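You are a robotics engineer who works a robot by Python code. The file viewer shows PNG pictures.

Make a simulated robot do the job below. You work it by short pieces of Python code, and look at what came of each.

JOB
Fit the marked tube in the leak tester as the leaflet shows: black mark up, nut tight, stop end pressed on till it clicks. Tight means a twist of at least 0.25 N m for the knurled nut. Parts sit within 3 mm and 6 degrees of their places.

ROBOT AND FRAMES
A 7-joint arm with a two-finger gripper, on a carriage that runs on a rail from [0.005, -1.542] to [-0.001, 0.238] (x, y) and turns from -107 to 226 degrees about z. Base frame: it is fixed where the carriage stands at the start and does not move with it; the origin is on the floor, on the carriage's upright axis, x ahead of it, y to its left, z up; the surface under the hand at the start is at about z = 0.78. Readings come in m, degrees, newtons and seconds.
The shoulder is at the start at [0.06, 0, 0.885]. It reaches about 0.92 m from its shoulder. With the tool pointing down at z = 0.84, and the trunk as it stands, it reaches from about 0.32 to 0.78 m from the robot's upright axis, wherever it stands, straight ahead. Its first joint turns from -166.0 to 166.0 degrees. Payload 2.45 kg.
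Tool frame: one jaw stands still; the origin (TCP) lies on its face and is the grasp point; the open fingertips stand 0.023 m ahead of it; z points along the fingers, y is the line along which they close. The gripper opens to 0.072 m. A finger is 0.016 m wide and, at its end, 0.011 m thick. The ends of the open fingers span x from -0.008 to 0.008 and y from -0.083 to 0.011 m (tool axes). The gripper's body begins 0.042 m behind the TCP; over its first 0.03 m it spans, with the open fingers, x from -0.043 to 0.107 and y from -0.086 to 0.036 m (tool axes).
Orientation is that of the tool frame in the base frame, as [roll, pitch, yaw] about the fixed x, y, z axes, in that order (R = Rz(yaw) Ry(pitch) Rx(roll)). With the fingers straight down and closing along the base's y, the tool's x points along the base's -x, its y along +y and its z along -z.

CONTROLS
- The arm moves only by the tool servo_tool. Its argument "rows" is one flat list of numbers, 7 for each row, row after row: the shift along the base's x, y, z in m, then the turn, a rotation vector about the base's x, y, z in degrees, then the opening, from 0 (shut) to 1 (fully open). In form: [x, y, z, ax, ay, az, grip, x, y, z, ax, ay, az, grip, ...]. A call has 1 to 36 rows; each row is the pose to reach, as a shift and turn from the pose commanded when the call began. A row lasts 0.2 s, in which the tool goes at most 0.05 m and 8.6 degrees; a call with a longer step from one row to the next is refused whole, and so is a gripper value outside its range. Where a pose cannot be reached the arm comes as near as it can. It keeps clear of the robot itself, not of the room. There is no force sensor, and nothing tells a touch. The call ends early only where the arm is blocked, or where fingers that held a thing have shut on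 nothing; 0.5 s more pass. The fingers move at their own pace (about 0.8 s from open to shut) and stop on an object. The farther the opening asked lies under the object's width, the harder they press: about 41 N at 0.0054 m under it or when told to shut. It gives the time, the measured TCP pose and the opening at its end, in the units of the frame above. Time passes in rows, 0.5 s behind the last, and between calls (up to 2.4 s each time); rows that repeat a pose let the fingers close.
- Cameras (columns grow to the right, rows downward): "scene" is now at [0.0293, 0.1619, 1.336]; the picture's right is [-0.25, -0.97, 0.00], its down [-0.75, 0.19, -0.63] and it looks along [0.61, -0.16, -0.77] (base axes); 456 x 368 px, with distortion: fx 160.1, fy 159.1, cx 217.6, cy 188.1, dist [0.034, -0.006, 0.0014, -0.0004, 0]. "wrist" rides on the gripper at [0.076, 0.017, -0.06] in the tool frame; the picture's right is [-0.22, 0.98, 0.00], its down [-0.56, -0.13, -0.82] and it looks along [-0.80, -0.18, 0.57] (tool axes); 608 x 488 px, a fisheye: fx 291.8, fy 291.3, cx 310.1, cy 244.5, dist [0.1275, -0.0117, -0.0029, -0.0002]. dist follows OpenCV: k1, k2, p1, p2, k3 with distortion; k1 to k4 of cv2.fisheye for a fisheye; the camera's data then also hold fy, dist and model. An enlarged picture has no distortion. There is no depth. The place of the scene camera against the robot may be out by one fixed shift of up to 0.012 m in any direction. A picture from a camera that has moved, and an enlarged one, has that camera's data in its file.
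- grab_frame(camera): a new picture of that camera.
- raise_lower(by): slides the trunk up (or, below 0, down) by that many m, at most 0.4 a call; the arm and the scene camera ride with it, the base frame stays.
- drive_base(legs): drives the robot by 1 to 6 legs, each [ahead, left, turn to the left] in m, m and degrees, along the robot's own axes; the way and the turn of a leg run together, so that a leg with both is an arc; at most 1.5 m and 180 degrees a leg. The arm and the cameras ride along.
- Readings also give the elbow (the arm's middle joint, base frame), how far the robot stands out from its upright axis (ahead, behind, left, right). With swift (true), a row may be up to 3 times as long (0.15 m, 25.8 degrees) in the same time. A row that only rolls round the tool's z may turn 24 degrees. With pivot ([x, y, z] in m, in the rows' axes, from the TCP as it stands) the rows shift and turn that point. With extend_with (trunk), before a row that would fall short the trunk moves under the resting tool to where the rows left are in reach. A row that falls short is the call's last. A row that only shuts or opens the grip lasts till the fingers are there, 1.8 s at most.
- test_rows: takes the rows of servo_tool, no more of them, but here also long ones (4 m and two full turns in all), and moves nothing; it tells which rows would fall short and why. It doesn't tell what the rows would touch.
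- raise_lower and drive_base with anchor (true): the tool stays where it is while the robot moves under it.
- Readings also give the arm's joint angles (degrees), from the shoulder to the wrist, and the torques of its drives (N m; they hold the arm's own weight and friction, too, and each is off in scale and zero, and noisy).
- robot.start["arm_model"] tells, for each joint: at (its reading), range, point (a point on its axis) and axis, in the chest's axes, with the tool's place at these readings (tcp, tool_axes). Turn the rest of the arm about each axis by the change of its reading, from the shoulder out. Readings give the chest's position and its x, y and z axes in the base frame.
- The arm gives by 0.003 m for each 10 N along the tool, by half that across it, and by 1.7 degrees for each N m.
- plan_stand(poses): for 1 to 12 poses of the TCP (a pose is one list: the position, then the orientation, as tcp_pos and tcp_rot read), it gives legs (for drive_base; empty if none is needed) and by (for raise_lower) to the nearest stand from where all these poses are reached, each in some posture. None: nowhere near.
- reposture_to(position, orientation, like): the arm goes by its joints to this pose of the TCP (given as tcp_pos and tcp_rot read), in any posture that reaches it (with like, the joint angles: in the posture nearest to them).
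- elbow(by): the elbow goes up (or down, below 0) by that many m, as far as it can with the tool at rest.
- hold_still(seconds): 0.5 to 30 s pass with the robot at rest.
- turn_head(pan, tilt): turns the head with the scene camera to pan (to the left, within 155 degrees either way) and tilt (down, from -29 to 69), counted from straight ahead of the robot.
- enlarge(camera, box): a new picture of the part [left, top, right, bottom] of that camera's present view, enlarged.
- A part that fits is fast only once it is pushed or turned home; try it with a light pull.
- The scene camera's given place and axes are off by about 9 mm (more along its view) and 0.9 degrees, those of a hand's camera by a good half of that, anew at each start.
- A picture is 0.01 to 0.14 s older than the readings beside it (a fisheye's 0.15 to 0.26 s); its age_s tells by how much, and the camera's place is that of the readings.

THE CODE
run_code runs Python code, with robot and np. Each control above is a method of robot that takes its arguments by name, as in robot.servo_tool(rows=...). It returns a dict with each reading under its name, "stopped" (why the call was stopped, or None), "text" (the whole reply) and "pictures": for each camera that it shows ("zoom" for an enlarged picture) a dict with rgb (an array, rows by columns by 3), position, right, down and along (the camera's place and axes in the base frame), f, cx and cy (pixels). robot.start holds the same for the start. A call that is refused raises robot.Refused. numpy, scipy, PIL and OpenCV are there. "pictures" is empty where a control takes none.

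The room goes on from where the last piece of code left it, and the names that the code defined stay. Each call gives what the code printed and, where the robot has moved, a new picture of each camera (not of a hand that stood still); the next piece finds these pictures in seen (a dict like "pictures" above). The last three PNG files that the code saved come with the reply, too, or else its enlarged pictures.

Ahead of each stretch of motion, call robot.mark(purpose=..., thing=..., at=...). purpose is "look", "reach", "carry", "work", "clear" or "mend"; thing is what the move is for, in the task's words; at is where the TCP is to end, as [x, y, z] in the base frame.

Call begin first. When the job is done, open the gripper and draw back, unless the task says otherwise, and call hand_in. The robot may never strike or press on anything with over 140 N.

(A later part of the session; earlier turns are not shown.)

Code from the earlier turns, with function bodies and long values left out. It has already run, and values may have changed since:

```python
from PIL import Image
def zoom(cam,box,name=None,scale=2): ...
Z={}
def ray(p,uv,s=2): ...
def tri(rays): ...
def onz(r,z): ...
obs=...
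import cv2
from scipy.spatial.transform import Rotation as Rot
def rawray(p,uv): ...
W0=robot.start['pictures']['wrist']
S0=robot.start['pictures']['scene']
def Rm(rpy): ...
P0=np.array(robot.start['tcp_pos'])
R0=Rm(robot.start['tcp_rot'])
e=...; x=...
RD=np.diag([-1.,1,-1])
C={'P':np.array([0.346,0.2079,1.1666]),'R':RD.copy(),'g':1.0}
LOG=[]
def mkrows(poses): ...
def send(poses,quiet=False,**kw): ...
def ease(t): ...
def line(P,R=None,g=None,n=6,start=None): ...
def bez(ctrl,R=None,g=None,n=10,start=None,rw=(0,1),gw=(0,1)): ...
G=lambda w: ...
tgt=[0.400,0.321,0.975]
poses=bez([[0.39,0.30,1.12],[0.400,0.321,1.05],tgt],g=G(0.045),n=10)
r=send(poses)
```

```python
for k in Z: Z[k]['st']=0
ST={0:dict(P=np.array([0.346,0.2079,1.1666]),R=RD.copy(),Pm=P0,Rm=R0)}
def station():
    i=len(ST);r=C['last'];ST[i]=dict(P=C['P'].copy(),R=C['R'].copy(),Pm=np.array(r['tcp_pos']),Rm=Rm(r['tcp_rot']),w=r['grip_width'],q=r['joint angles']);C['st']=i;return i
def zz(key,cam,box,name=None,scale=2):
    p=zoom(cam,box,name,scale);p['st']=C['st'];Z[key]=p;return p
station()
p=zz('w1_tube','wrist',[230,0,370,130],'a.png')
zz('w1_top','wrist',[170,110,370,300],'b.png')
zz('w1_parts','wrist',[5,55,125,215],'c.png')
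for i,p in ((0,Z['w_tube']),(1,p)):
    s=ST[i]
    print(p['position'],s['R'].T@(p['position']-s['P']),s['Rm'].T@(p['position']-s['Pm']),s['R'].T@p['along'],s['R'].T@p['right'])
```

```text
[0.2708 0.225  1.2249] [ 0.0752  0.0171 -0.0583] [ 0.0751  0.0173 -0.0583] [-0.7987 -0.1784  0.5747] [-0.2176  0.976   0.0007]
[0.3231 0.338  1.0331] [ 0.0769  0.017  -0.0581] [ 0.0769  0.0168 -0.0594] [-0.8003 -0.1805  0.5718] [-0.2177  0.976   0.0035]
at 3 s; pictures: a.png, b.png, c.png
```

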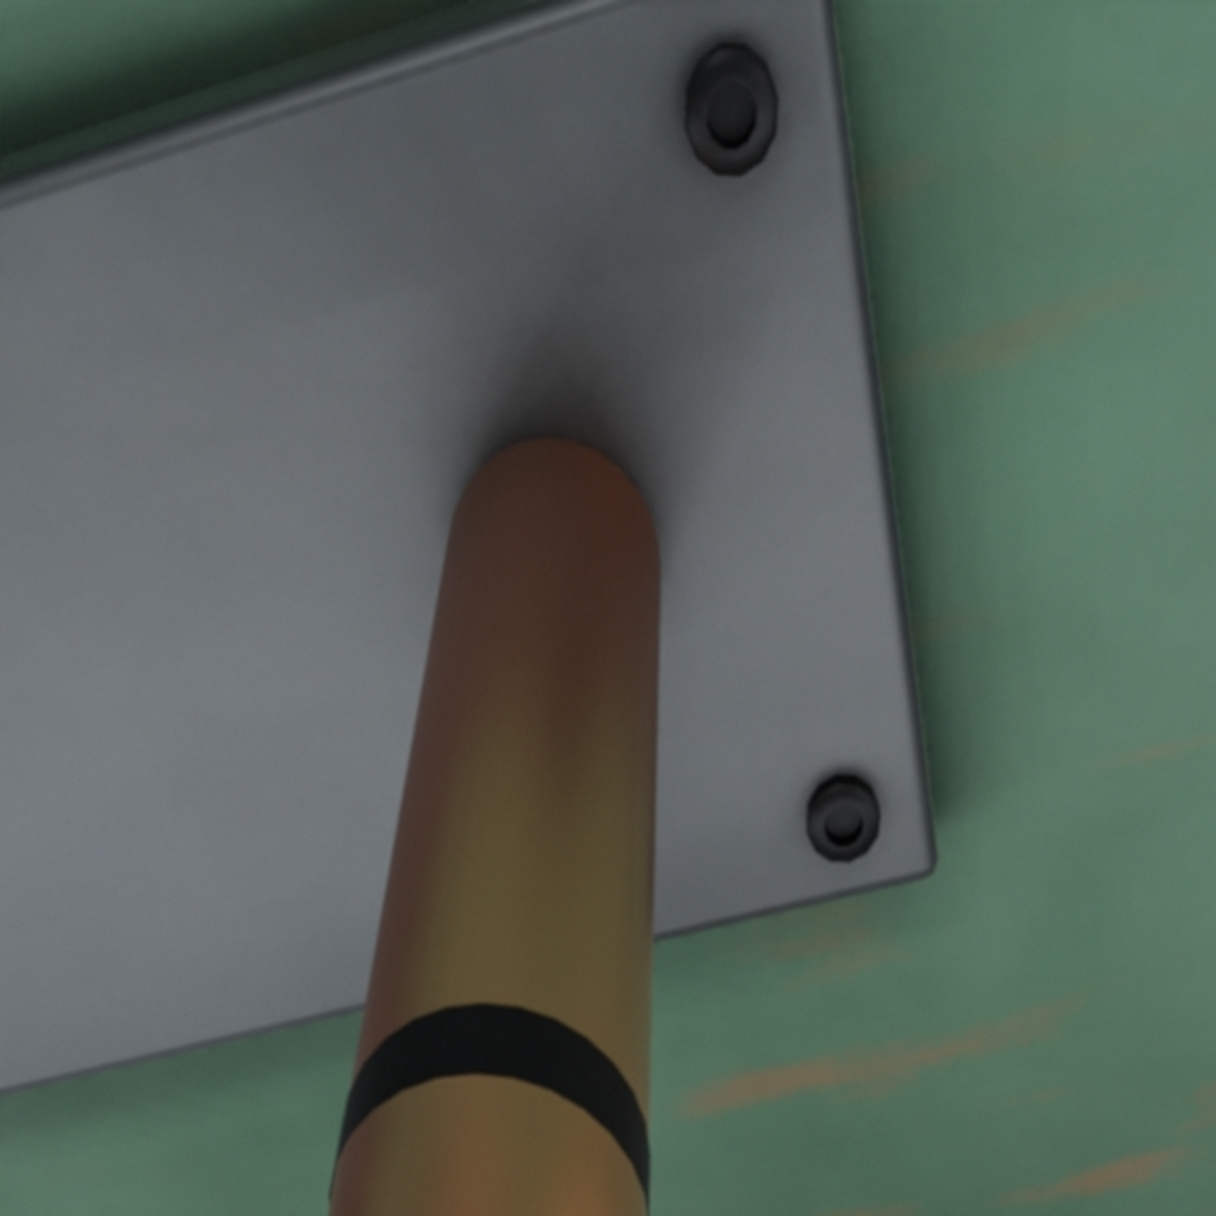

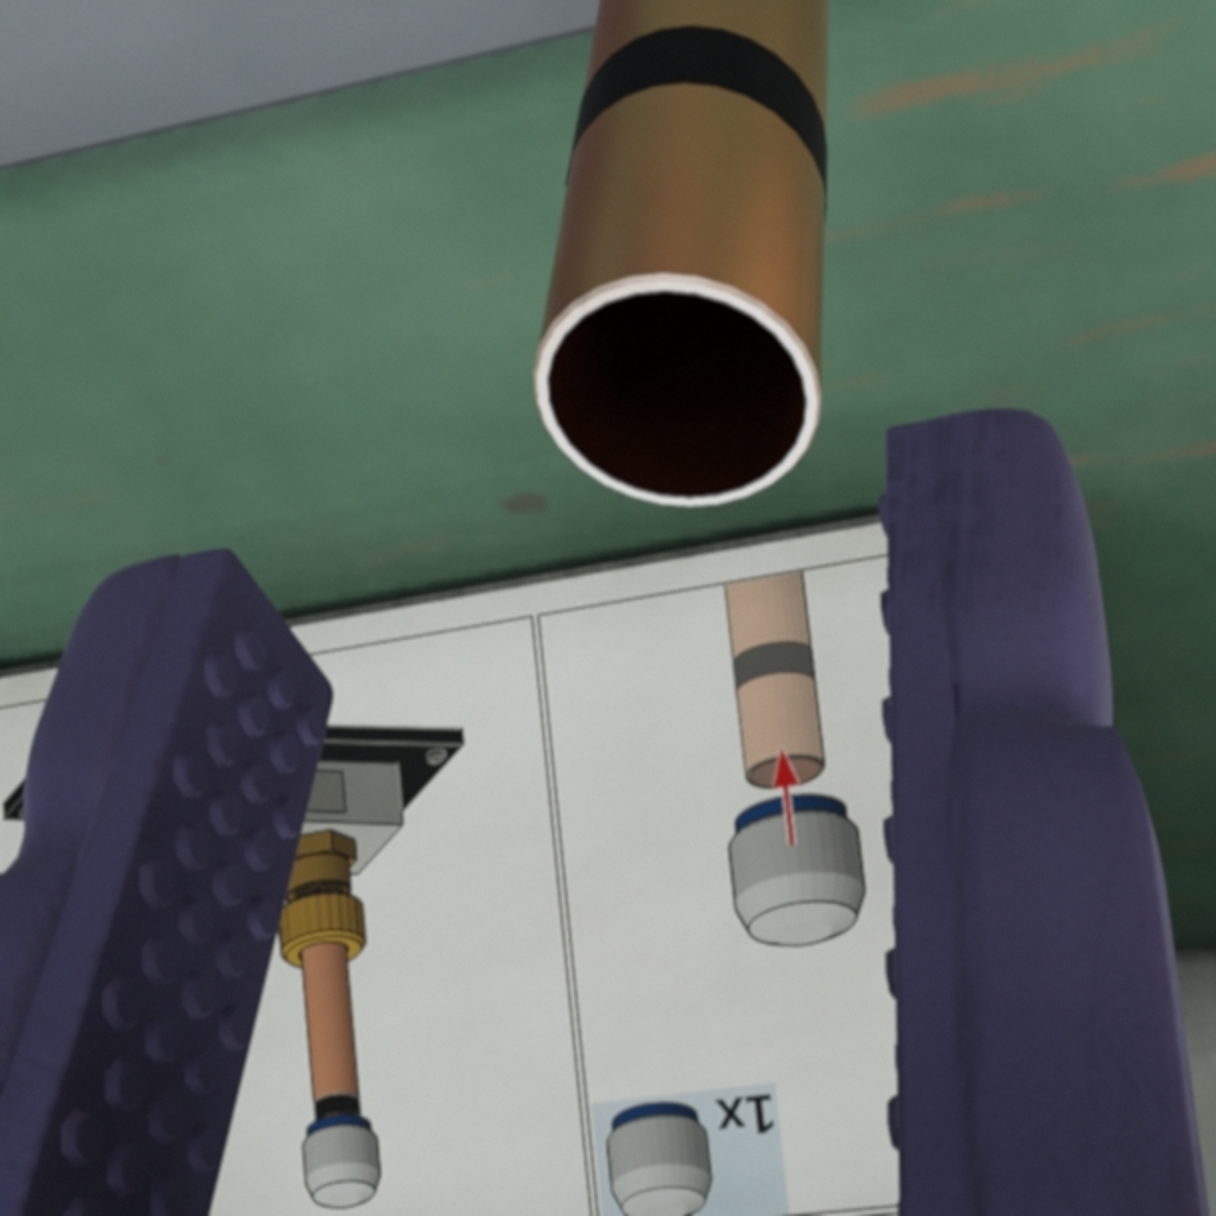

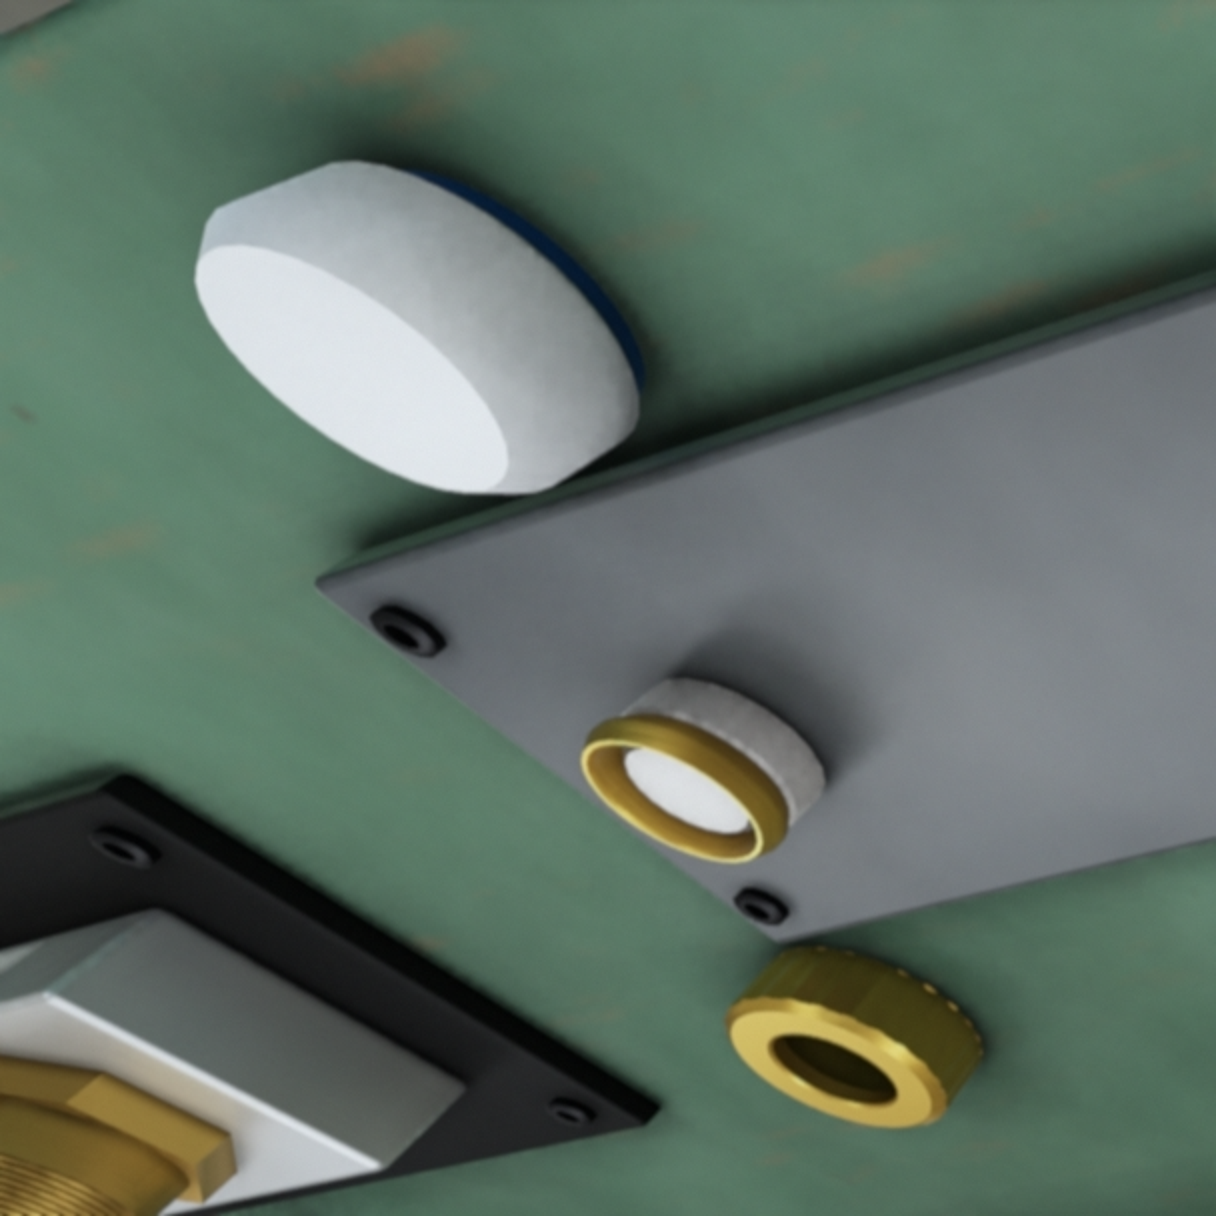

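```python
from scipy.optimize import least_squares
from scipy.ndimage import map_coordinates, gaussian_filter
# nominal wrist camera in the tool frame
al=np.array([-0.8,-0.1784,0.573]);al/=np.linalg.norm(al);ri=np.array([-0.2176,0.976,0]);ri-=al*(al@ri);ri/=np.linalg.norm(ri)
RCN=np.c_[ri,np.cross(al,ri),al];TCN=np.array([0.076,0.017,-0.0597])
RSN=np.c_[S0['right'],S0['down'],S0['along']];u_,_,v_=np.linalg.svd(RSN);RSN=u_@v_;TSN=np.array(S0['position'])
OBS={k:list(v) for k,v in obs.items()}
def add(k,n,uv): OBS.setdefault(k,[]).append((n,uv))
add('tubetop','w1_top',(677,394));add('scrFL','w1_tube',(732,117));add('scrBL','w1_tube',(844,823));add('scrBL','s_tube',(420,479))
add('corBL','w1_tube',(935,873));add('corBL','s_tube',(390,463))
for k,uv in dict(scrFR=(404,633),scrBR=(759,908),corFR=(315,582),corBR=(778,942),olive=(674,802),nut=(834,1070),cap=(357,372),tsFL=(122,848),tsBL=(570,1112),blkFL=(47,994),blkBL=(381,1166)).items(): add(k,'w1_parts',uv)
add('spot1','w1_top',(524,503));add('spot1','w_leaf',(746,216));add('spot1','s_tube',(816,141))
add('spot2','w1_parts',(22,413));add('spot2','w_parts',(262,444));add('spot2','s_parts',(731,556))
add('spot3','w_tube',(190,1119));add('spot3','s_tube',(637,316))
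add('leafBL','w_leaf',(1015,206));add('leafBL','s_tube',(458,157))
TOOLOBS=[('w1_top',(888,430),(0.008,0.0004,0.023)),('w1_top',(232,548),(0.008,-0.0451,0.023)),('w1_top',(334,690),(-0.008,-0.0451,0.023)),('w_test',(1063,1112),(0.008,-0.0724,0.023))]
CAL={}
def campose(p,cal=None):
    cal=cal or CAL
    if p['rgb'].shape[1]==456:
        return cal['RS'],cal['TS']+(np.array(p['position'])-TSN)*(np.linalg.norm(np.array(p['position'])-TSN)>0.004)
    R,P=toolpose(p['st'],cal)
    return R@cal['RC'],P+R@cal['TC']
def toolpose(i,cal=None):
    cal=cal or CAL;s=ST[i];d=cal['d'].get(i,np.zeros(6))
    return Rot.from_rotvec(d[3:]).as_matrix()@s['R'],s['P']+d[:3]
def cray(p,uv,s=2):
    uv=np.array(uv,float);u=(uv[...,0]+0.5)/s-0.5; v=(uv[...,1]+0.5)/s-0.5
    d=np.stack([(u-p['cx'])/p['f'],(v-p['cy'])/p['f'],np.ones_like(u)],-1);return d/np.linalg.norm(d,axis=-1,keepdims=True)
LEVEL=[['scrFL','scrFR','scrBL','scrBR'],['tsFL','tsBL','tsFR'],['blkFL','blkBL','blkFR'],['spot1','spot2','spot3'],['corFL','corFR','corBL','corBR']]
def bundle(verbose=True):
    names=[k for k in OBS if len(OBS[k])>1]
    sts=sorted({Z[n]['st'] for k in names for n,_ in OBS[k] if Z[n]['rgb'].shape[1]!=456})
    X0=[tri([ray(Z[n],uv) for n,uv in OBS[k]])[0] for k in names]
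    def unpack(x):
        cal=dict(RC=Rot.from_rotvec(x[:3]).as_matrix()@RCN,TC=TCN+x[3:6],RS=Rot.from_rotvec(x[6:9]).as_matrix()@RSN,TS=TSN+x[9:12],d={s:x[12+6*i:18+6*i] for i,s in enumerate(sts)})
        return cal,dict(zip(names,x[12+6*len(sts):].reshape(-1,3)))
    def res(x,show=False):
        cal,X=unpack(x);r=[x[:3]/0.007,x[3:6]/0.004,x[6:9]/0.012,x[9:12]/0.01]
        for s in sts:
            S=ST[s];dm=np.r_[S['Pm']-S['P'],Rot.from_matrix(S['Rm']@S['R'].T).as_rotvec()]
            r.append((cal['d'][s]-0.3*dm)/np.r_[[0.0004]*3,[0.0012]*3])
        cp={n:campose(Z[n],cal) for n in {n for k in names for n,_ in OBS[k]}}
        for k in names:
            es=[]
            for n,uv in OBS[k]:
                Rc,Tc=cp[n];v=Rc.T@(X[k]-Tc);e=v/np.linalg.norm(v)-cray(Z[n],uv);r.append(e/0.0008);es.append(round(1000*np.linalg.norm(e)*np.linalg.norm(v),2))
            if show: print(k,X[k],np.array(es))
        for n,uv,pt in TOOLOBS:
            v=cal['RC'].T@(np.array(pt)-cal['TC']);e=v/np.linalg.norm(v)-cray(Z[n],uv);r.append(e/0.004)
            if show: print('tool',pt,1000*e*np.linalg.norm(v))
        for L in LEVEL:
            z=np.array([X[k][2] for k in L if k in X]);r.append((z-z.mean())/0.0002)
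        return np.concatenate(r)
    sol=least_squares(res,np.r_[np.zeros(12+6*len(sts)),np.ravel(X0)],loss='soft_l1',x_scale=0.001)
    cal,X=unpack(sol.x);CAL.update(cal);CAL['X']=X
    if verbose: res(sol.x,True)
    print('wrist rot',np.degrees(sol.x[:3]),'t',sol.x[3:6],'scene',np.degrees(sol.x[6:9]),sol.x[9:12])
    for s in sts: print(s,1000*cal['d'][s][:3],np.degrees(cal['d'][s][3:]))
bundle()
```

```text
tubetop [0.4016 0.3033 0.9317] [0.08 0.03 0.  ]
scrFL [0.3725 0.3283 0.7926] [0.3  0.15 0.05]
corFL [0.3632 0.3374 0.7893] [0.33 0.16]
scrFR [0.3743 0.0072 0.7926] [0.26 0.11 0.02]
scrBR [0.4345 0.0076 0.7926] [0.3  0.12 0.06]
corFR [ 0.3651 -0.0014  0.7893] [0.36 0.19 0.14]
corBR [ 0.4438 -0.0018  0.7893] [0.54 0.35 0.33]
olive [0.4039 0.0431 0.8118] [0.42 0.26 0.04]
nut [ 0.4715 -0.0139  0.7993] [0.39 0.34 0.11]
cap [0.342  0.0706 0.8096] [0.44 0.29 0.06]
port [ 0.4357 -0.1634  0.8525] [0.4  0.24]
tsBL [ 0.4757 -0.1132  0.7878] [0.11 0.19 0.21]
tsFL [ 0.3953 -0.1138  0.7878] [0.26 0.2  0.09]
tsFR [ 0.3964 -0.3049  0.7878] [0.13 0.12]
blkFL [ 0.4086 -0.1297  0.8147] [0.28 0.16 0.11]
blkBL [ 0.4629 -0.1297  0.8147] [0.25 0.28 0.13]
blkFR [ 0.4096 -0.2892  0.8147] [0.28 0.19]
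gauge [ 0.4377 -0.2592  0.8727] [0.24 0.16]
scrBL [0.4327 0.3288 0.7926] [0.06 0.42]
corBL [0.442  0.3381 0.7893] [0.04 0.31]
spot1 [0.5388 0.2158 0.7782] [0.07 0.19 0.1 ]
spot2 [ 0.3364 -0.0288  0.7782] [0.03 0.02 0.06]
spot3 [0.4848 0.2727 0.7782] [0.06 0.14]
leafBL [0.5556 0.3212 0.7829] [0.25 0.59]
tool (0.008, 0.0004, 0.023) [-0.2285 -0.0339 -0.0057]
tool (0.008, -0.0451, 0.023) [-0.0697 -0.1154 -0.0492]
tool (-0.008, -0.0451, 0.023) [0.5463 0.4389 0.2212]
tool (0.008, -0.0724, 0.023) [-0.0375 -0.2127 -0.0552]
wrist rot [-0.2466 -0.1057 -0.0003] t [-0.0006 -0.0033  0.0017] scene [ 0.199  -0.4282 -0.3421] [ 0.0027  0.0051 -0.0091]
0 [ 0.0143 -0.0923  0.0008] [ 0.0197  0.0197 -0.0356]
1 [-0.0787  0.0249 -0.3799] [-0.0732  0.008   0.0342]
at 3 s; pictures: none, as the robot has not moved
```

```python
def proj(p,X,pose=None):
    Rc,Tc=pose or campose(p);v=(np.atleast_2d(X)-Tc)@Rc
    return np.c_[p['cx']+p['f']*v[:,0]/v[:,2],p['cy']+p['f']*v[:,1]/v[:,2]]
def wray(p,uv,s=2):
    Rc,Tc=campose(p);return Tc,cray(p,uv,s)@Rc.T
def circ(c,r,a,n=(0,0,1)):
    n=np.array(n,float);n/=np.linalg.norm(n);e1=np.array([1.,0,0])-n*n[0];e1/=np.linalg.norm(e1);e2=np.cross(n,e1)
    return np.array(c)+r*(np.cos(a)[:,None]*e1+np.sin(a)[:,None]*e2)
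def edges(p,c,r,arcs=((0,360),),w=6,sign=0,n=(0,0,1),step=4):
    a=np.radians(np.concatenate([np.arange(s,e,step) for s,e in arcs]))
    q=proj(p,circ(c,r,a,n));t=proj(p,circ(c,r,a+0.001,n))-q;t/=np.linalg.norm(t,axis=1)[:,None];nn=np.c_[t[:,1],-t[:,0]]
    nn*=np.sign(np.sum(nn*(proj(p,circ(c,r*1.01,a,n))-q),1))[:,None]
    s=np.arange(-w,w+0.01,0.1);pts=q[:,None]+s[None,:,None]*nn[:,None]
    im=gaussian_filter(p['rgb'].astype(float),(0.7,0.7,0))
    v=np.stack([map_coordinates(im[...,k],[pts[...,1],pts[...,0]],order=3,mode='nearest') for k in range(3)],-1)
    g=np.gradient(v,axis=1);sc=np.linalg.norm(g,axis=2) if sign==0 else sign*g.sum(2)
    i=sc.argmax(1);ok=(i>0)&(i<len(s)-1)
    return pts[np.arange(len(a)),i][ok]
def fitc(p,c,r,fix='z',n=(0,0,1),its=(7,4,2.5),**kw):
    c=np.array(c,float);n=np.array(n,float)
    for w in its:
        E=edges(p,c,r,w=w,n=n,**kw);o,d=wray(p,E,1)
        def un(x): return (np.r_[x[:2],c[2]],x[2]) if fix=='z' else ((x,r) if fix=='r' else (np.r_[x[:2],c[2]],r))
        def res(x):
            cc,rr=un(x);X=o+d*(((cc-o)@n)/(d@n))[:,None];return 1000*(np.linalg.norm(X-cc,axis=1)-rr)
        s=least_squares(res,np.r_[c[:2],r] if fix=='z' else (c if fix=='r' else c[:2]),loss='cauchy',f_scale=0.1,x_scale=0.001);c,r=un(s.x)
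    return np.array(c),float(r),float(np.median(np.abs(s.fun))),E
def overlay(p,circles,name,pts=(),scale=2,lines=()):
    im=cv2.resize(np.ascontiguousarray(p['rgb']),None,fx=scale,fy=scale,interpolation=cv2.INTER_CUBIC)
    for cc in circles:
        q=(proj(p,circ(cc[0],cc[1],np.radians(np.arange(0,360,6)),*cc[2:]))+0.5)*scale-0.5
        for u in q: cv2.circle(im,(int(round(u[0])),int(round(u[1]))),1,(255,0,0),-1)
    for a,b in lines:
        q=(proj(p,np.linspace(a,b,40))+0.5)*scale-0.5
        for u in q: cv2.circle(im,(int(round(u[0])),int(round(u[1]))),1,(255,255,0),-1)
    for u in pts:
        u=(np.array(u)+0.5)*scale-0.5;cv2.circle(im,(int(round(u[0])),int(round(u[1]))),1,(0,255,255),-1)
    Image.fromarray(im).save(name)
X=CAL['X']
np.set_printoptions(precision=5,suppress=True)
for lab,key,c,r,sg in [('tube out','w1_top',X['tubetop'],.011,-1),('tube in','w1_top',X['tubetop'],.010,1),('tube out','w_tube',X['tubetop'],.011,-1),('tube out','s_tube',X['tubetop'],.011,-1),
  ('port in','w_test',X['port'],.0115,1),('port in','s_test',X['port'],.0115,1),('port out','w_test',X['port'],.0142,-1),('port out','s_test',X['port'],.0142,-1),
  ('nut in','w_parts',X['nut'],.0115,1),('nut in','w1_parts',X['nut'],.0115,1),('nut in','s_parts',X['nut'],.0115,1),
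  ('olive in','w1_parts',X['olive'],.0115,1),('olive out','w1_parts',X['olive'],.0125,-1),('olive in','w_parts',X['olive'],.0115,1),
  ('cap top','w1_parts',X['cap'],.014,-1),('cap top','w_parts',X['cap'],.014,-1)]:
    print(lab,key,fitc(Z[key],c,r,sign=sg,its=(4,3,2))[:3])
def at(k,z): return np.r_[X[k][:2],z]
overlay(Z['w1_parts'],[(at('cap',.8096),.014),(at('cap',.802),.017),(at('cap',.783),.017),(at('olive',.8118),.0125),(at('olive',.802),.0125),(at('olive',.790),.0125),(at('nut',.7975),.020),(at('nut',.780),.020)],'a.png')
overlay(Z['s_parts'],[(at('cap',.8096),.014),(at('cap',.802),.017),(at('cap',.783),.017),(at('olive',.8118),.0125),(at('olive',.802),.0125),(at('olive',.790),.0125),(at('nut',.7975),.020),(at('nut',.780),.020)],'b.png',scale=3)
overlay(Z['w1_tube'],[(at('tubetop',.7905),.011),(at('tubetop',.9117),.011)],'c.png')
```

```text
tube out w1_top (array([0.40195, 0.3032 , 0.9317 ]), 0.011030632030136624, 0.043796178801853124)
tube in w1_top (array([0.40221, 0.3031 , 0.9317 ]), 0.009831011558158678, 0.01717283544074716)
tube out w_tube (array([0.40195, 0.30315, 0.9317 ]), 0.010992611300626114, 0.04096049323381017)
tube out s_tube (array([0.40183, 0.30336, 0.9317 ]), 0.01103884565210538, 0.07976822454565641)
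port in w_test (array([ 0.4356 , -0.16396,  0.85247]), 0.010959367266235628, 0.12503346402493662)
port in s_test (array([ 0.4357 , -0.16361,  0.85247]), 0.011206642226879067, 0.12942084968570017)
port out w_test (array([ 0.43611, -0.16509,  0.85247]), 0.014107071944645642, 0.08491921407834721)
port out s_test (array([ 0.4366 , -0.16435,  0.85247]), 0.01390147457594812, 0.058530123622667005)
nut in w_parts (array([ 0.4718 , -0.01471,  0.79929]), 0.011577489300588438, 0.16333462038883167)
nut in w1_parts (array([ 0.47157, -0.01392,  0.79929]), 0.011078170634606399, 0.176357216945271)
nut in s_parts (array([ 0.47163, -0.01427,  0.79929]), 0.011675305122738767, 0.07320648618596576)
olive in w1_parts (array([0.40406, 0.04286, 0.81185]), 0.011464530947848642, 0.09557121123566267)
olive out w1_parts (array([0.40423, 0.04262, 0.81185]), 0.012501931575143217, 0.05876708847850701)
olive in w_parts (array([0.40407, 0.04244, 0.81185]), 0.011313950851844385, 0.05024307273077122)
cap top w1_parts (array([0.34238, 0.07023, 0.8096 ]), 0.015081670135589939, 0.03525786174674202)
cap top w_parts (array([0.34236, 0.0703 , 0.8096 ]), 0.015137160244458235, 0.043087403819712725)
at 3 s; pictures: a.png, b.png, c.png
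```

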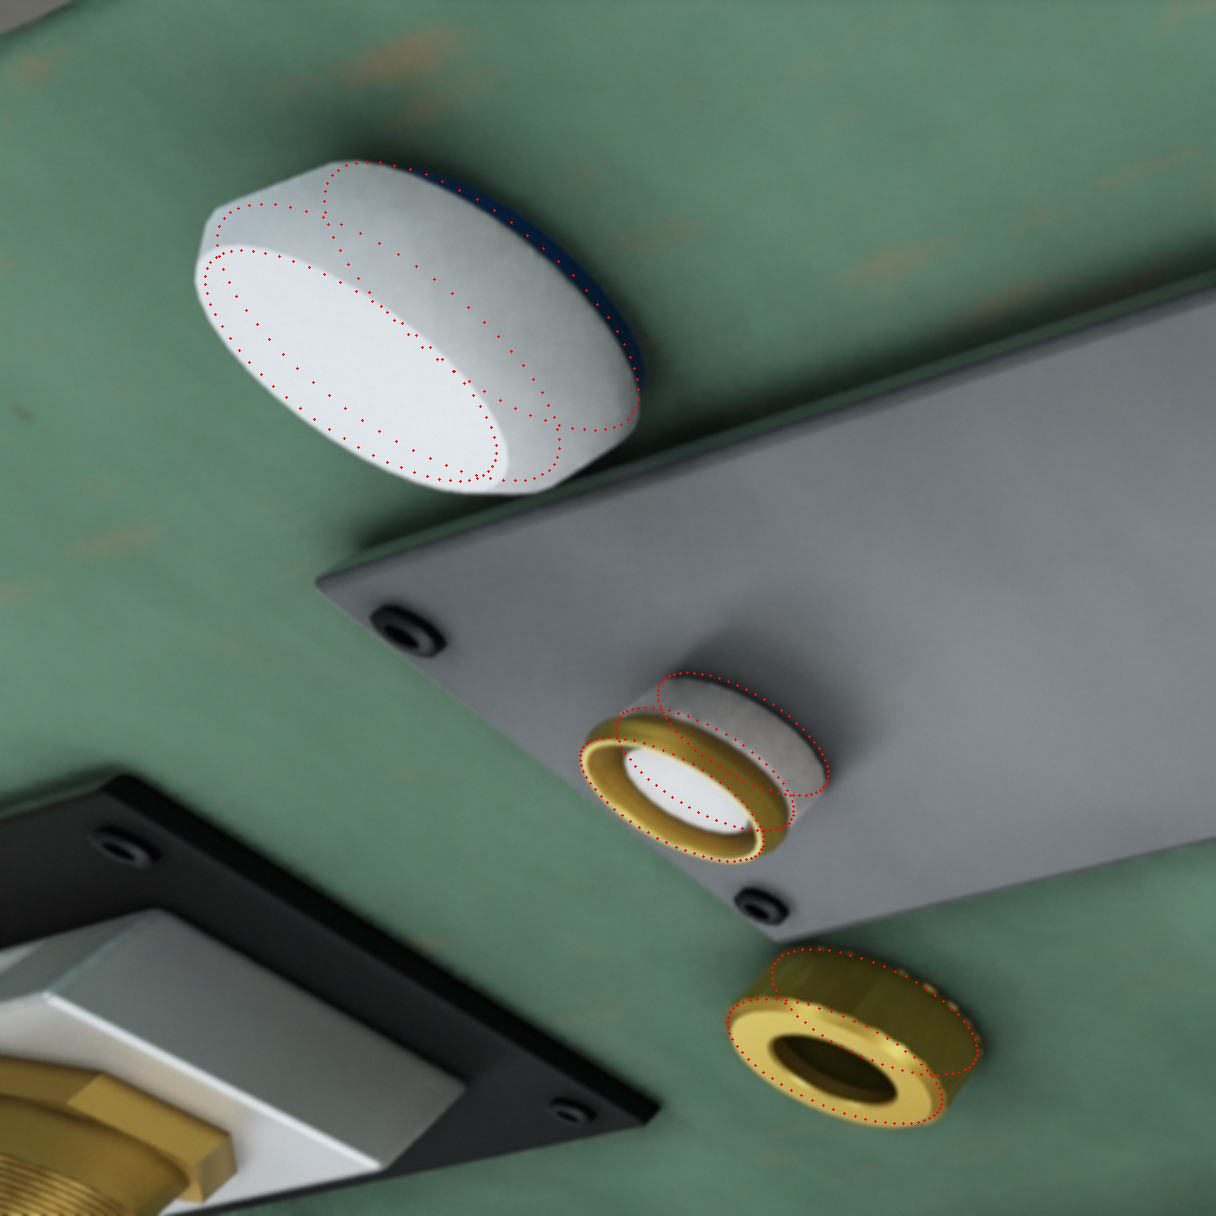

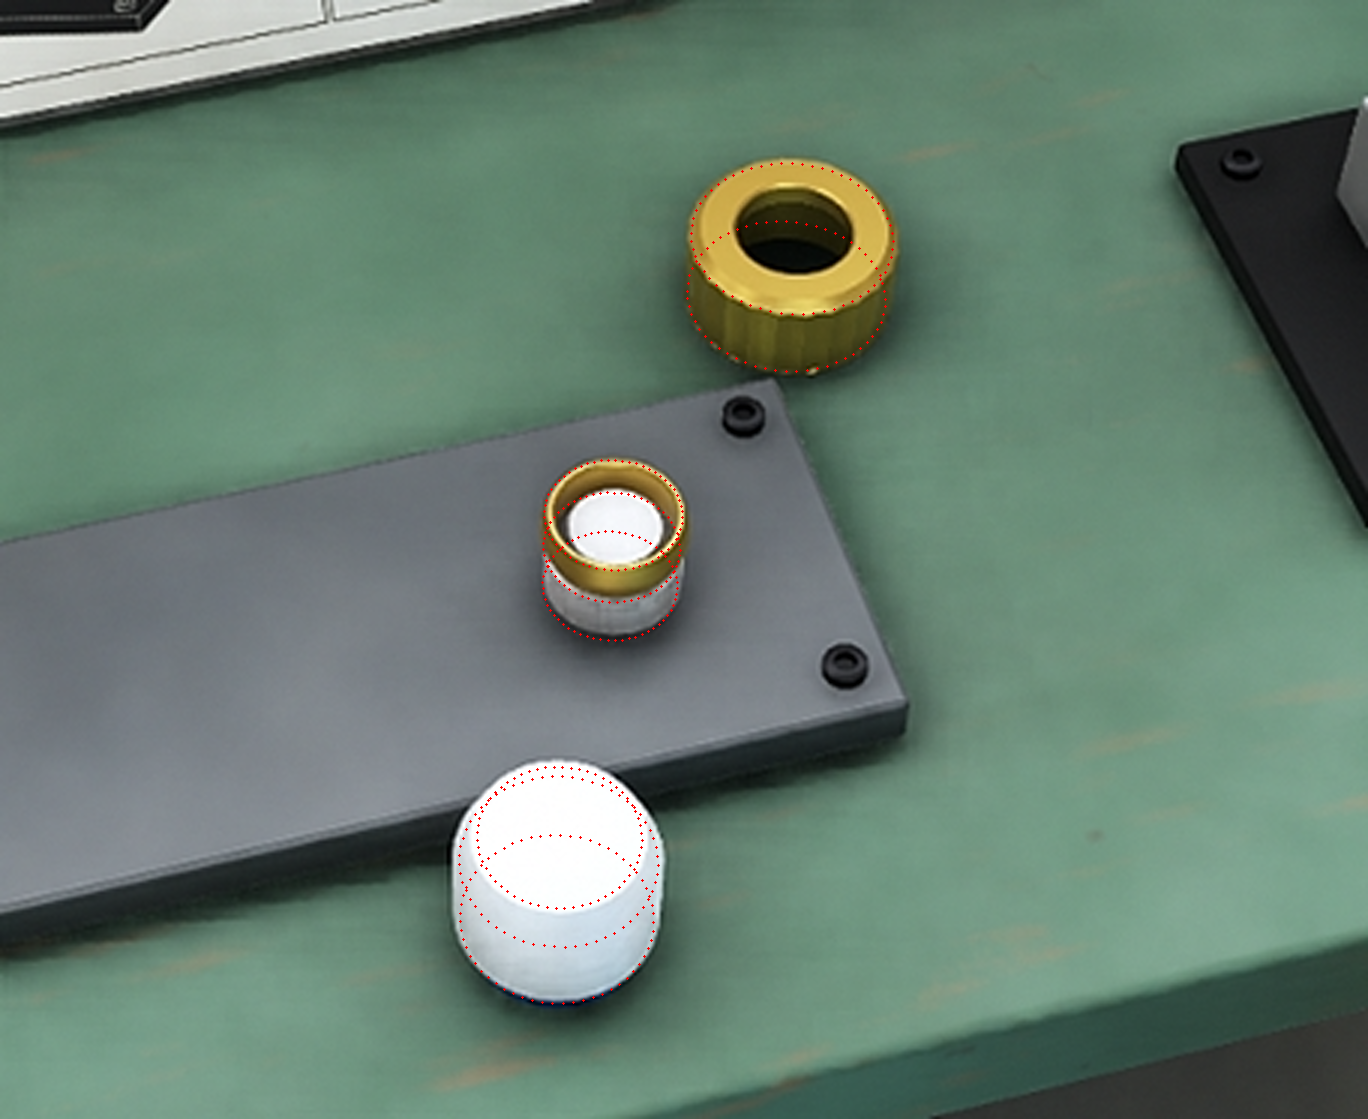

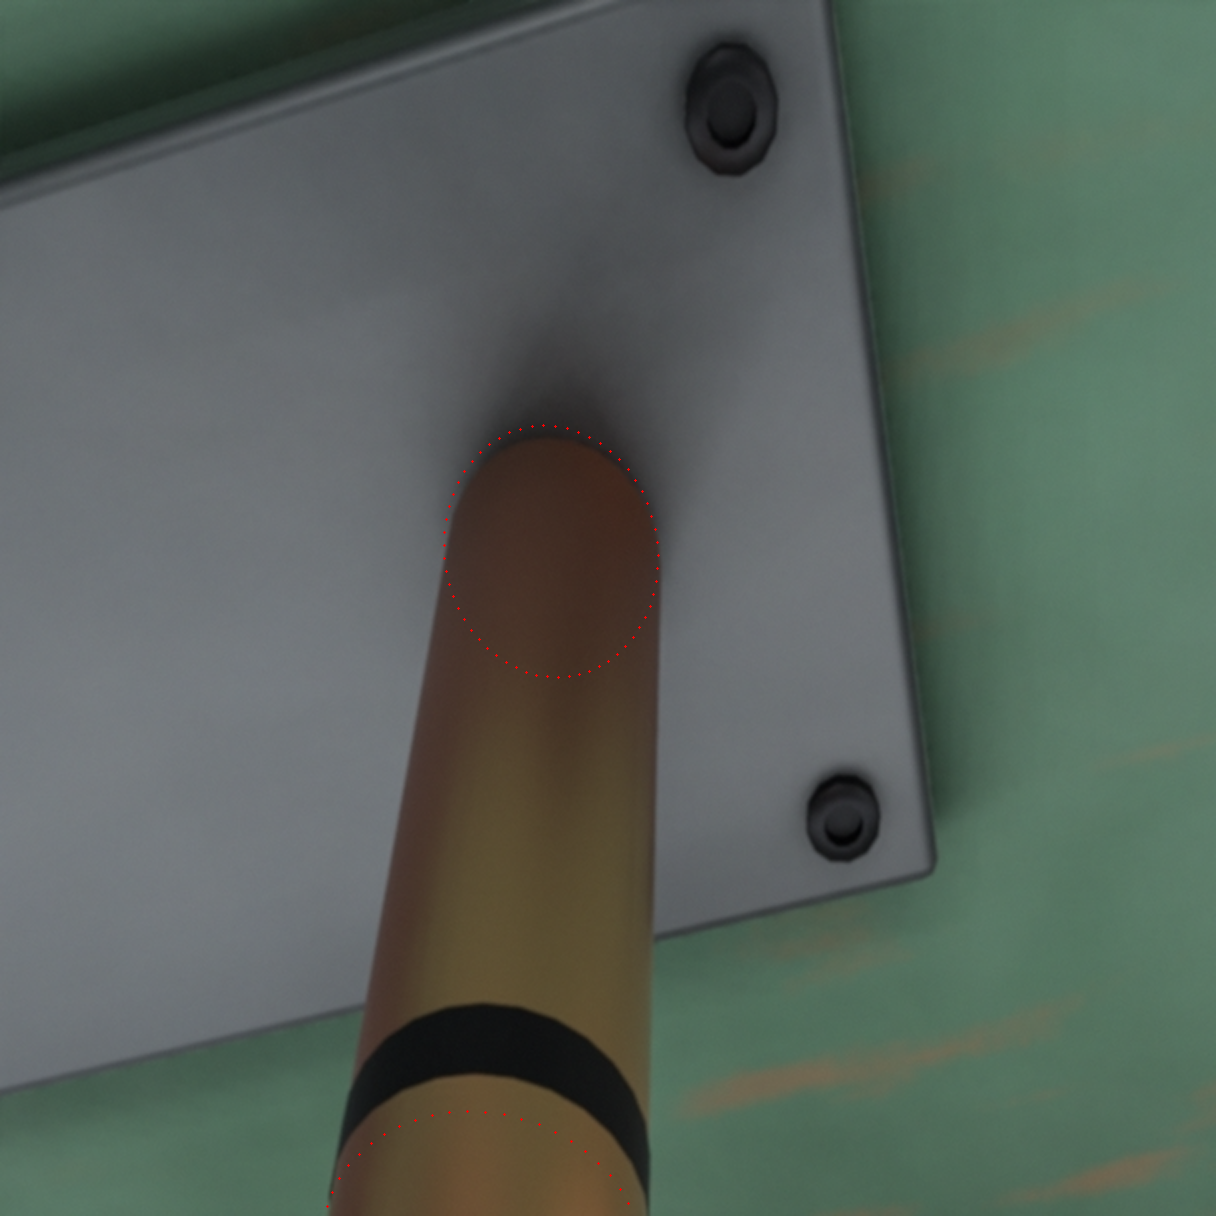

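```python
def hold(g,n=1,start=None):
    P,R,_=start or (C['P'],C['R'],C['g']);return [(P,R,g)]*n
tgt=[0.4022,0.3146,0.915]
robot.mark(purpose='reach',thing='marked tube',at=tgt)
poses=bez([[0.4022,0.319,0.945],[0.4022,0.3185,0.917],tgt],g=G(0.032),n=7)
poses+=hold(G(0.032),1,poses[-1])+hold(0,1,poses[-1])
r=send(poses)
if 0.017<r['grip_width']<0.024:
    tgt=[0.4022,0.3146,1.0]
    robot.mark(purpose='carry',thing='marked tube',at=tgt)
    r=send(line(tgt,n=7))
```

```text
t 4.9 stopped None cmd [0.4022 0.3146 0.915 ] err mm [ 0.   0.5 -0.8] rot err [ 0.1 -0.2  0. ] grip 0.0206
  q [-14.3, 24.2, 37.7, 104.8, -35.6, 66.5, 41.1] tau [0.2, -10.66, 3.27, -6.77, 0.0, 0.07, -0.05] chest [-0.0004, -0.0006, 0.8855]
t 6.6 stopped None cmd [0.4022 0.3146 1.    ] err mm [ 0.9  0.7 -0.4] rot err [-0.  -0.2 -0.1] grip 0.0206
  q [-13.7, 19.4, 38.2, 95.1, -36.4, 82.7, 31.0] tau [0.49, -10.02, 2.56, -7.35, -0.06, -0.02, -0.07] chest [-0.0004, -0.0006, 0.8855]
at 7 s; pictures: scene, wrist
```

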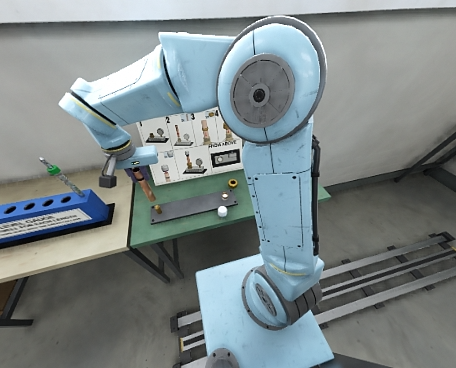

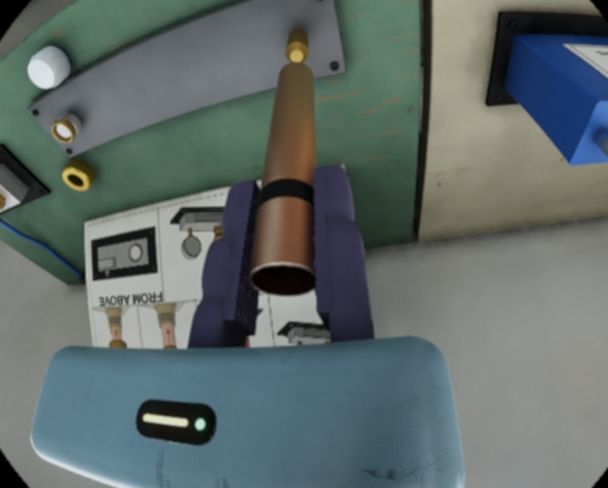

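```python
i=station()
p1=zz('w2_lo','wrist',[235,15,355,135]);p2=zz('w2_hi','wrist',[215,160,355,305]);p3=zz('s2','scene',[115,155,185,225])
R,P=toolpose(i)
top=P+[0,-0.0108,0.0167];bot=top-[0,0,0.14]
t=fitc(p2,top,0.0098,fix='z',sign=1,its=(10,4,3),arcs=((100,260),));print(t[:3],t[0]-P)
t2=fitc(p2,top,0.011,fix='r',sign=0,its=(10,4,3),arcs=((-80,80),));print(t2[:3],t2[0]-P)
b=fitc(p1,bot,0.011,fix='zr',its=(10,4,3),arcs=((105,255),));print(b[:3],b[0]-P)
overlay(p1,[(bot,.011)],'a.png',pts=b[3]);overlay(p2,[(top,.011),(top-[0,0,.023],.011)],'b.png',pts=np.r_[t[3],t2[3]]);overlay(p3,[(bot,.011),(top-[0,0,.023],.011)],'c.png',scale=3)
```

```text
(array([0.40143, 0.30365, 1.0167 ]), 0.009545276256249808, 0.0842647543246389) [-0.00077 -0.01095  0.0167 ]
(array([0.41088, 0.30091, 1.01216]), 0.011, 0.019864675342826446) [ 0.00868 -0.01369  0.01216]
(array([0.40258, 0.30338, 0.8767 ]), 0.011, 0.014517144239299673) [ 0.00038 -0.01122 -0.1233 ]
at 7 s; pictures: a.png, b.png, c.png
```

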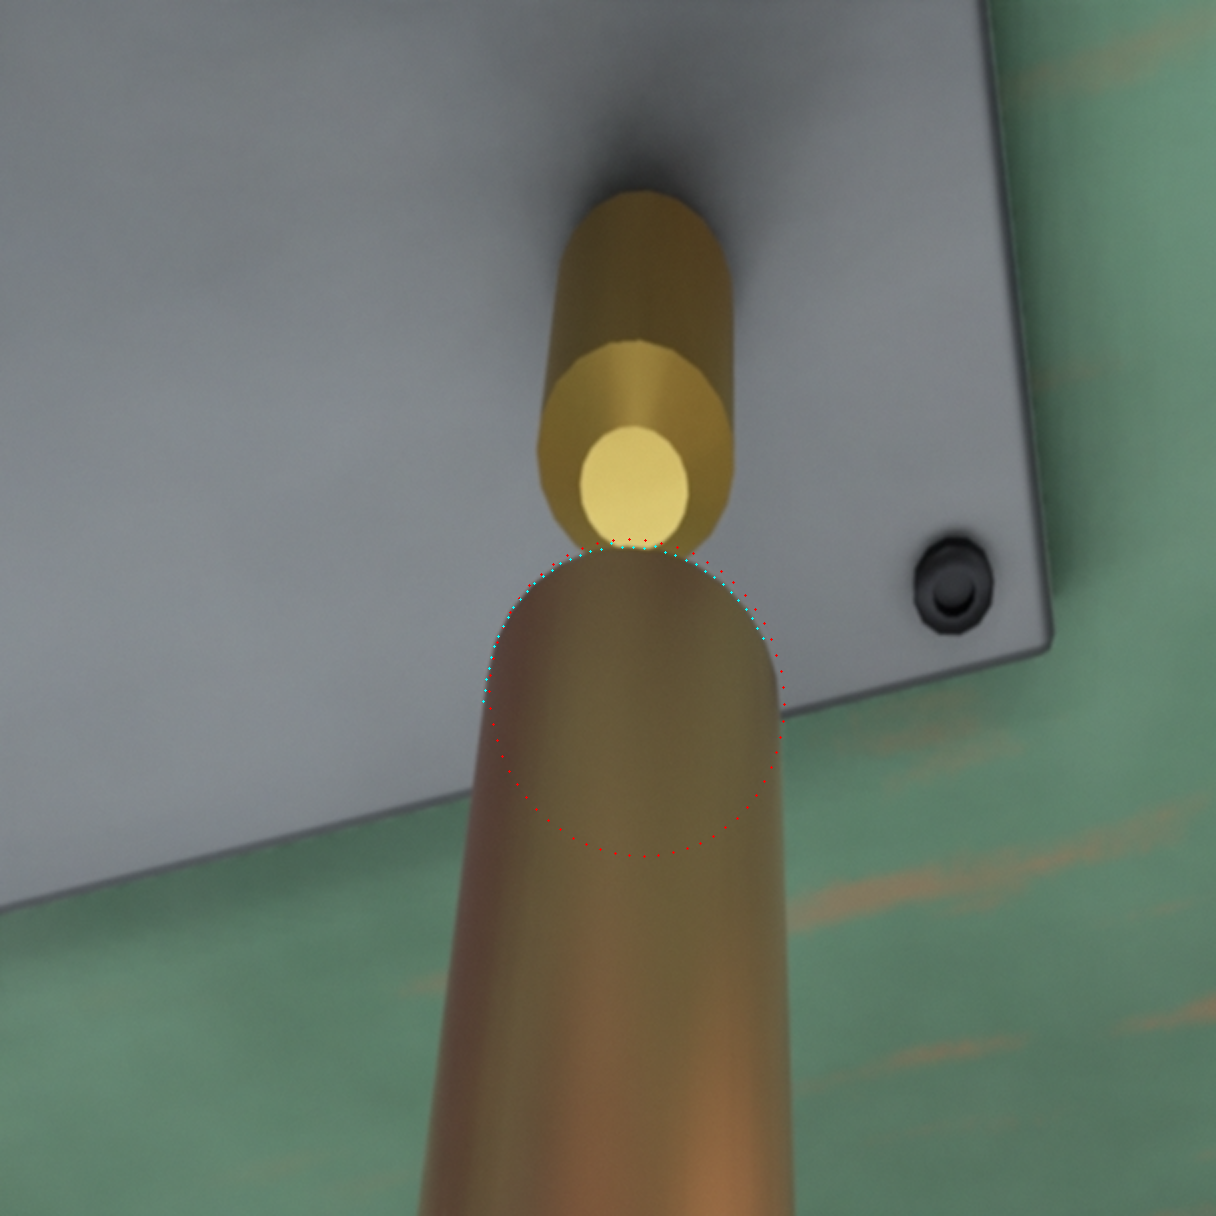

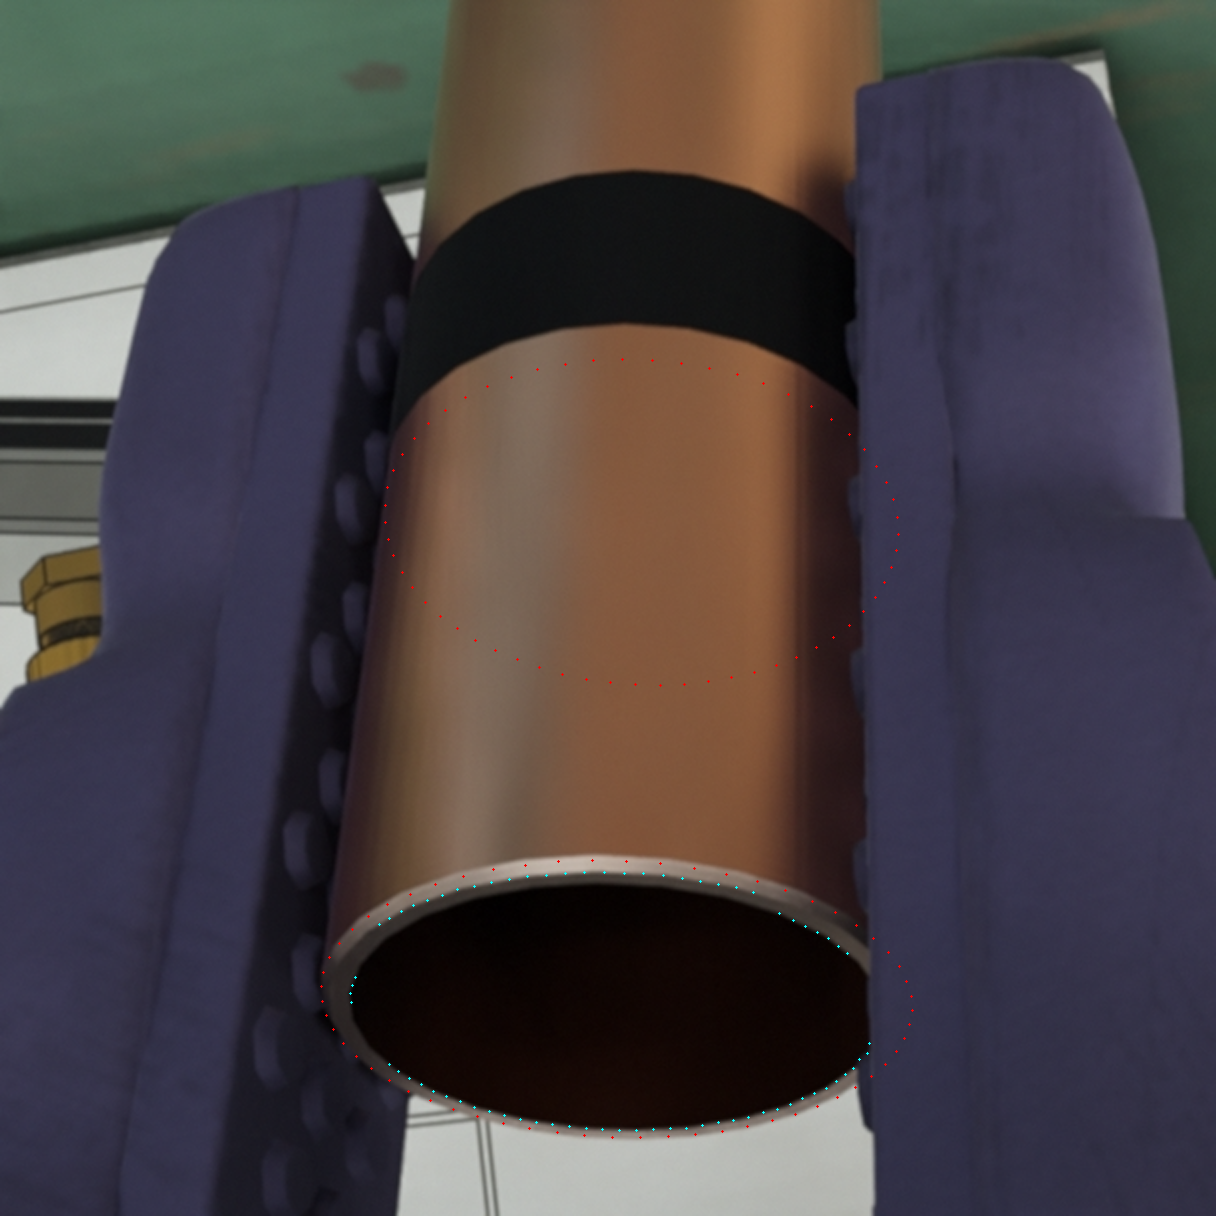

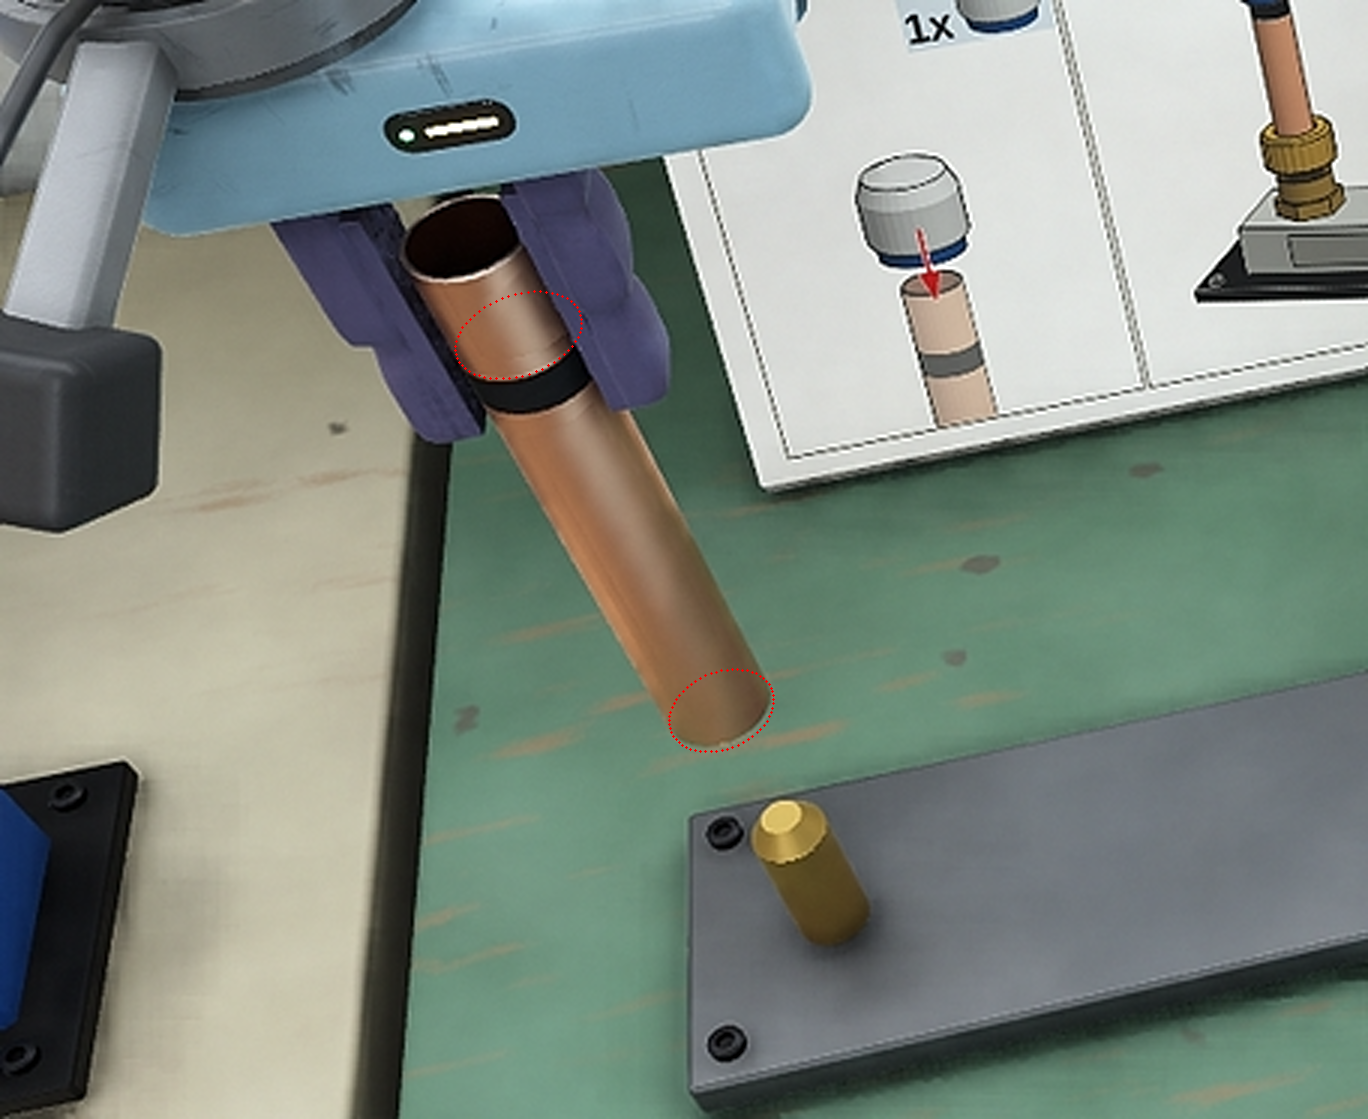

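```python
add('scrBL','w2_lo',(954,592));add('spot1','w2_hi',(377,77))
tgt=[0.4354,-0.1528,0.997]
poses=bez([[0.41,0.25,1.012],[0.435,-0.10,1.012],tgt],n=16)
print(robot.test_rows(rows=mkrows(poses))['text'])
robot.mark(purpose='carry',thing='marked tube',at=tgt)
r=send(poses)
i=station()
p1=zz('w3_lo','wrist',[245,0,355,110],'a.png');p2=zz('w3_wide','wrist',[120,0,420,130],'b.png');p3=zz('w3_parts','wrist',[400,0,580,170],'c.png')
```

```text
every row is in reach
t 10.3 stopped None cmd [ 0.4354 -0.1528  0.997 ] err mm [ 1.5 -0.2 -0.1] rot err [-0.  -0.2 -0.1] grip 0.0206
  q [31.1, 8.5, 10.0, 106.7, -23.1, 76.5, -42.0] tau [1.29, -9.3, 0.27, -7.32, -0.08, -0.27, -0.12] chest [-0.0003, -0.0006, 0.8855]
at 10 s; pictures: scene, wrist, a.png, b.png, c.png
```

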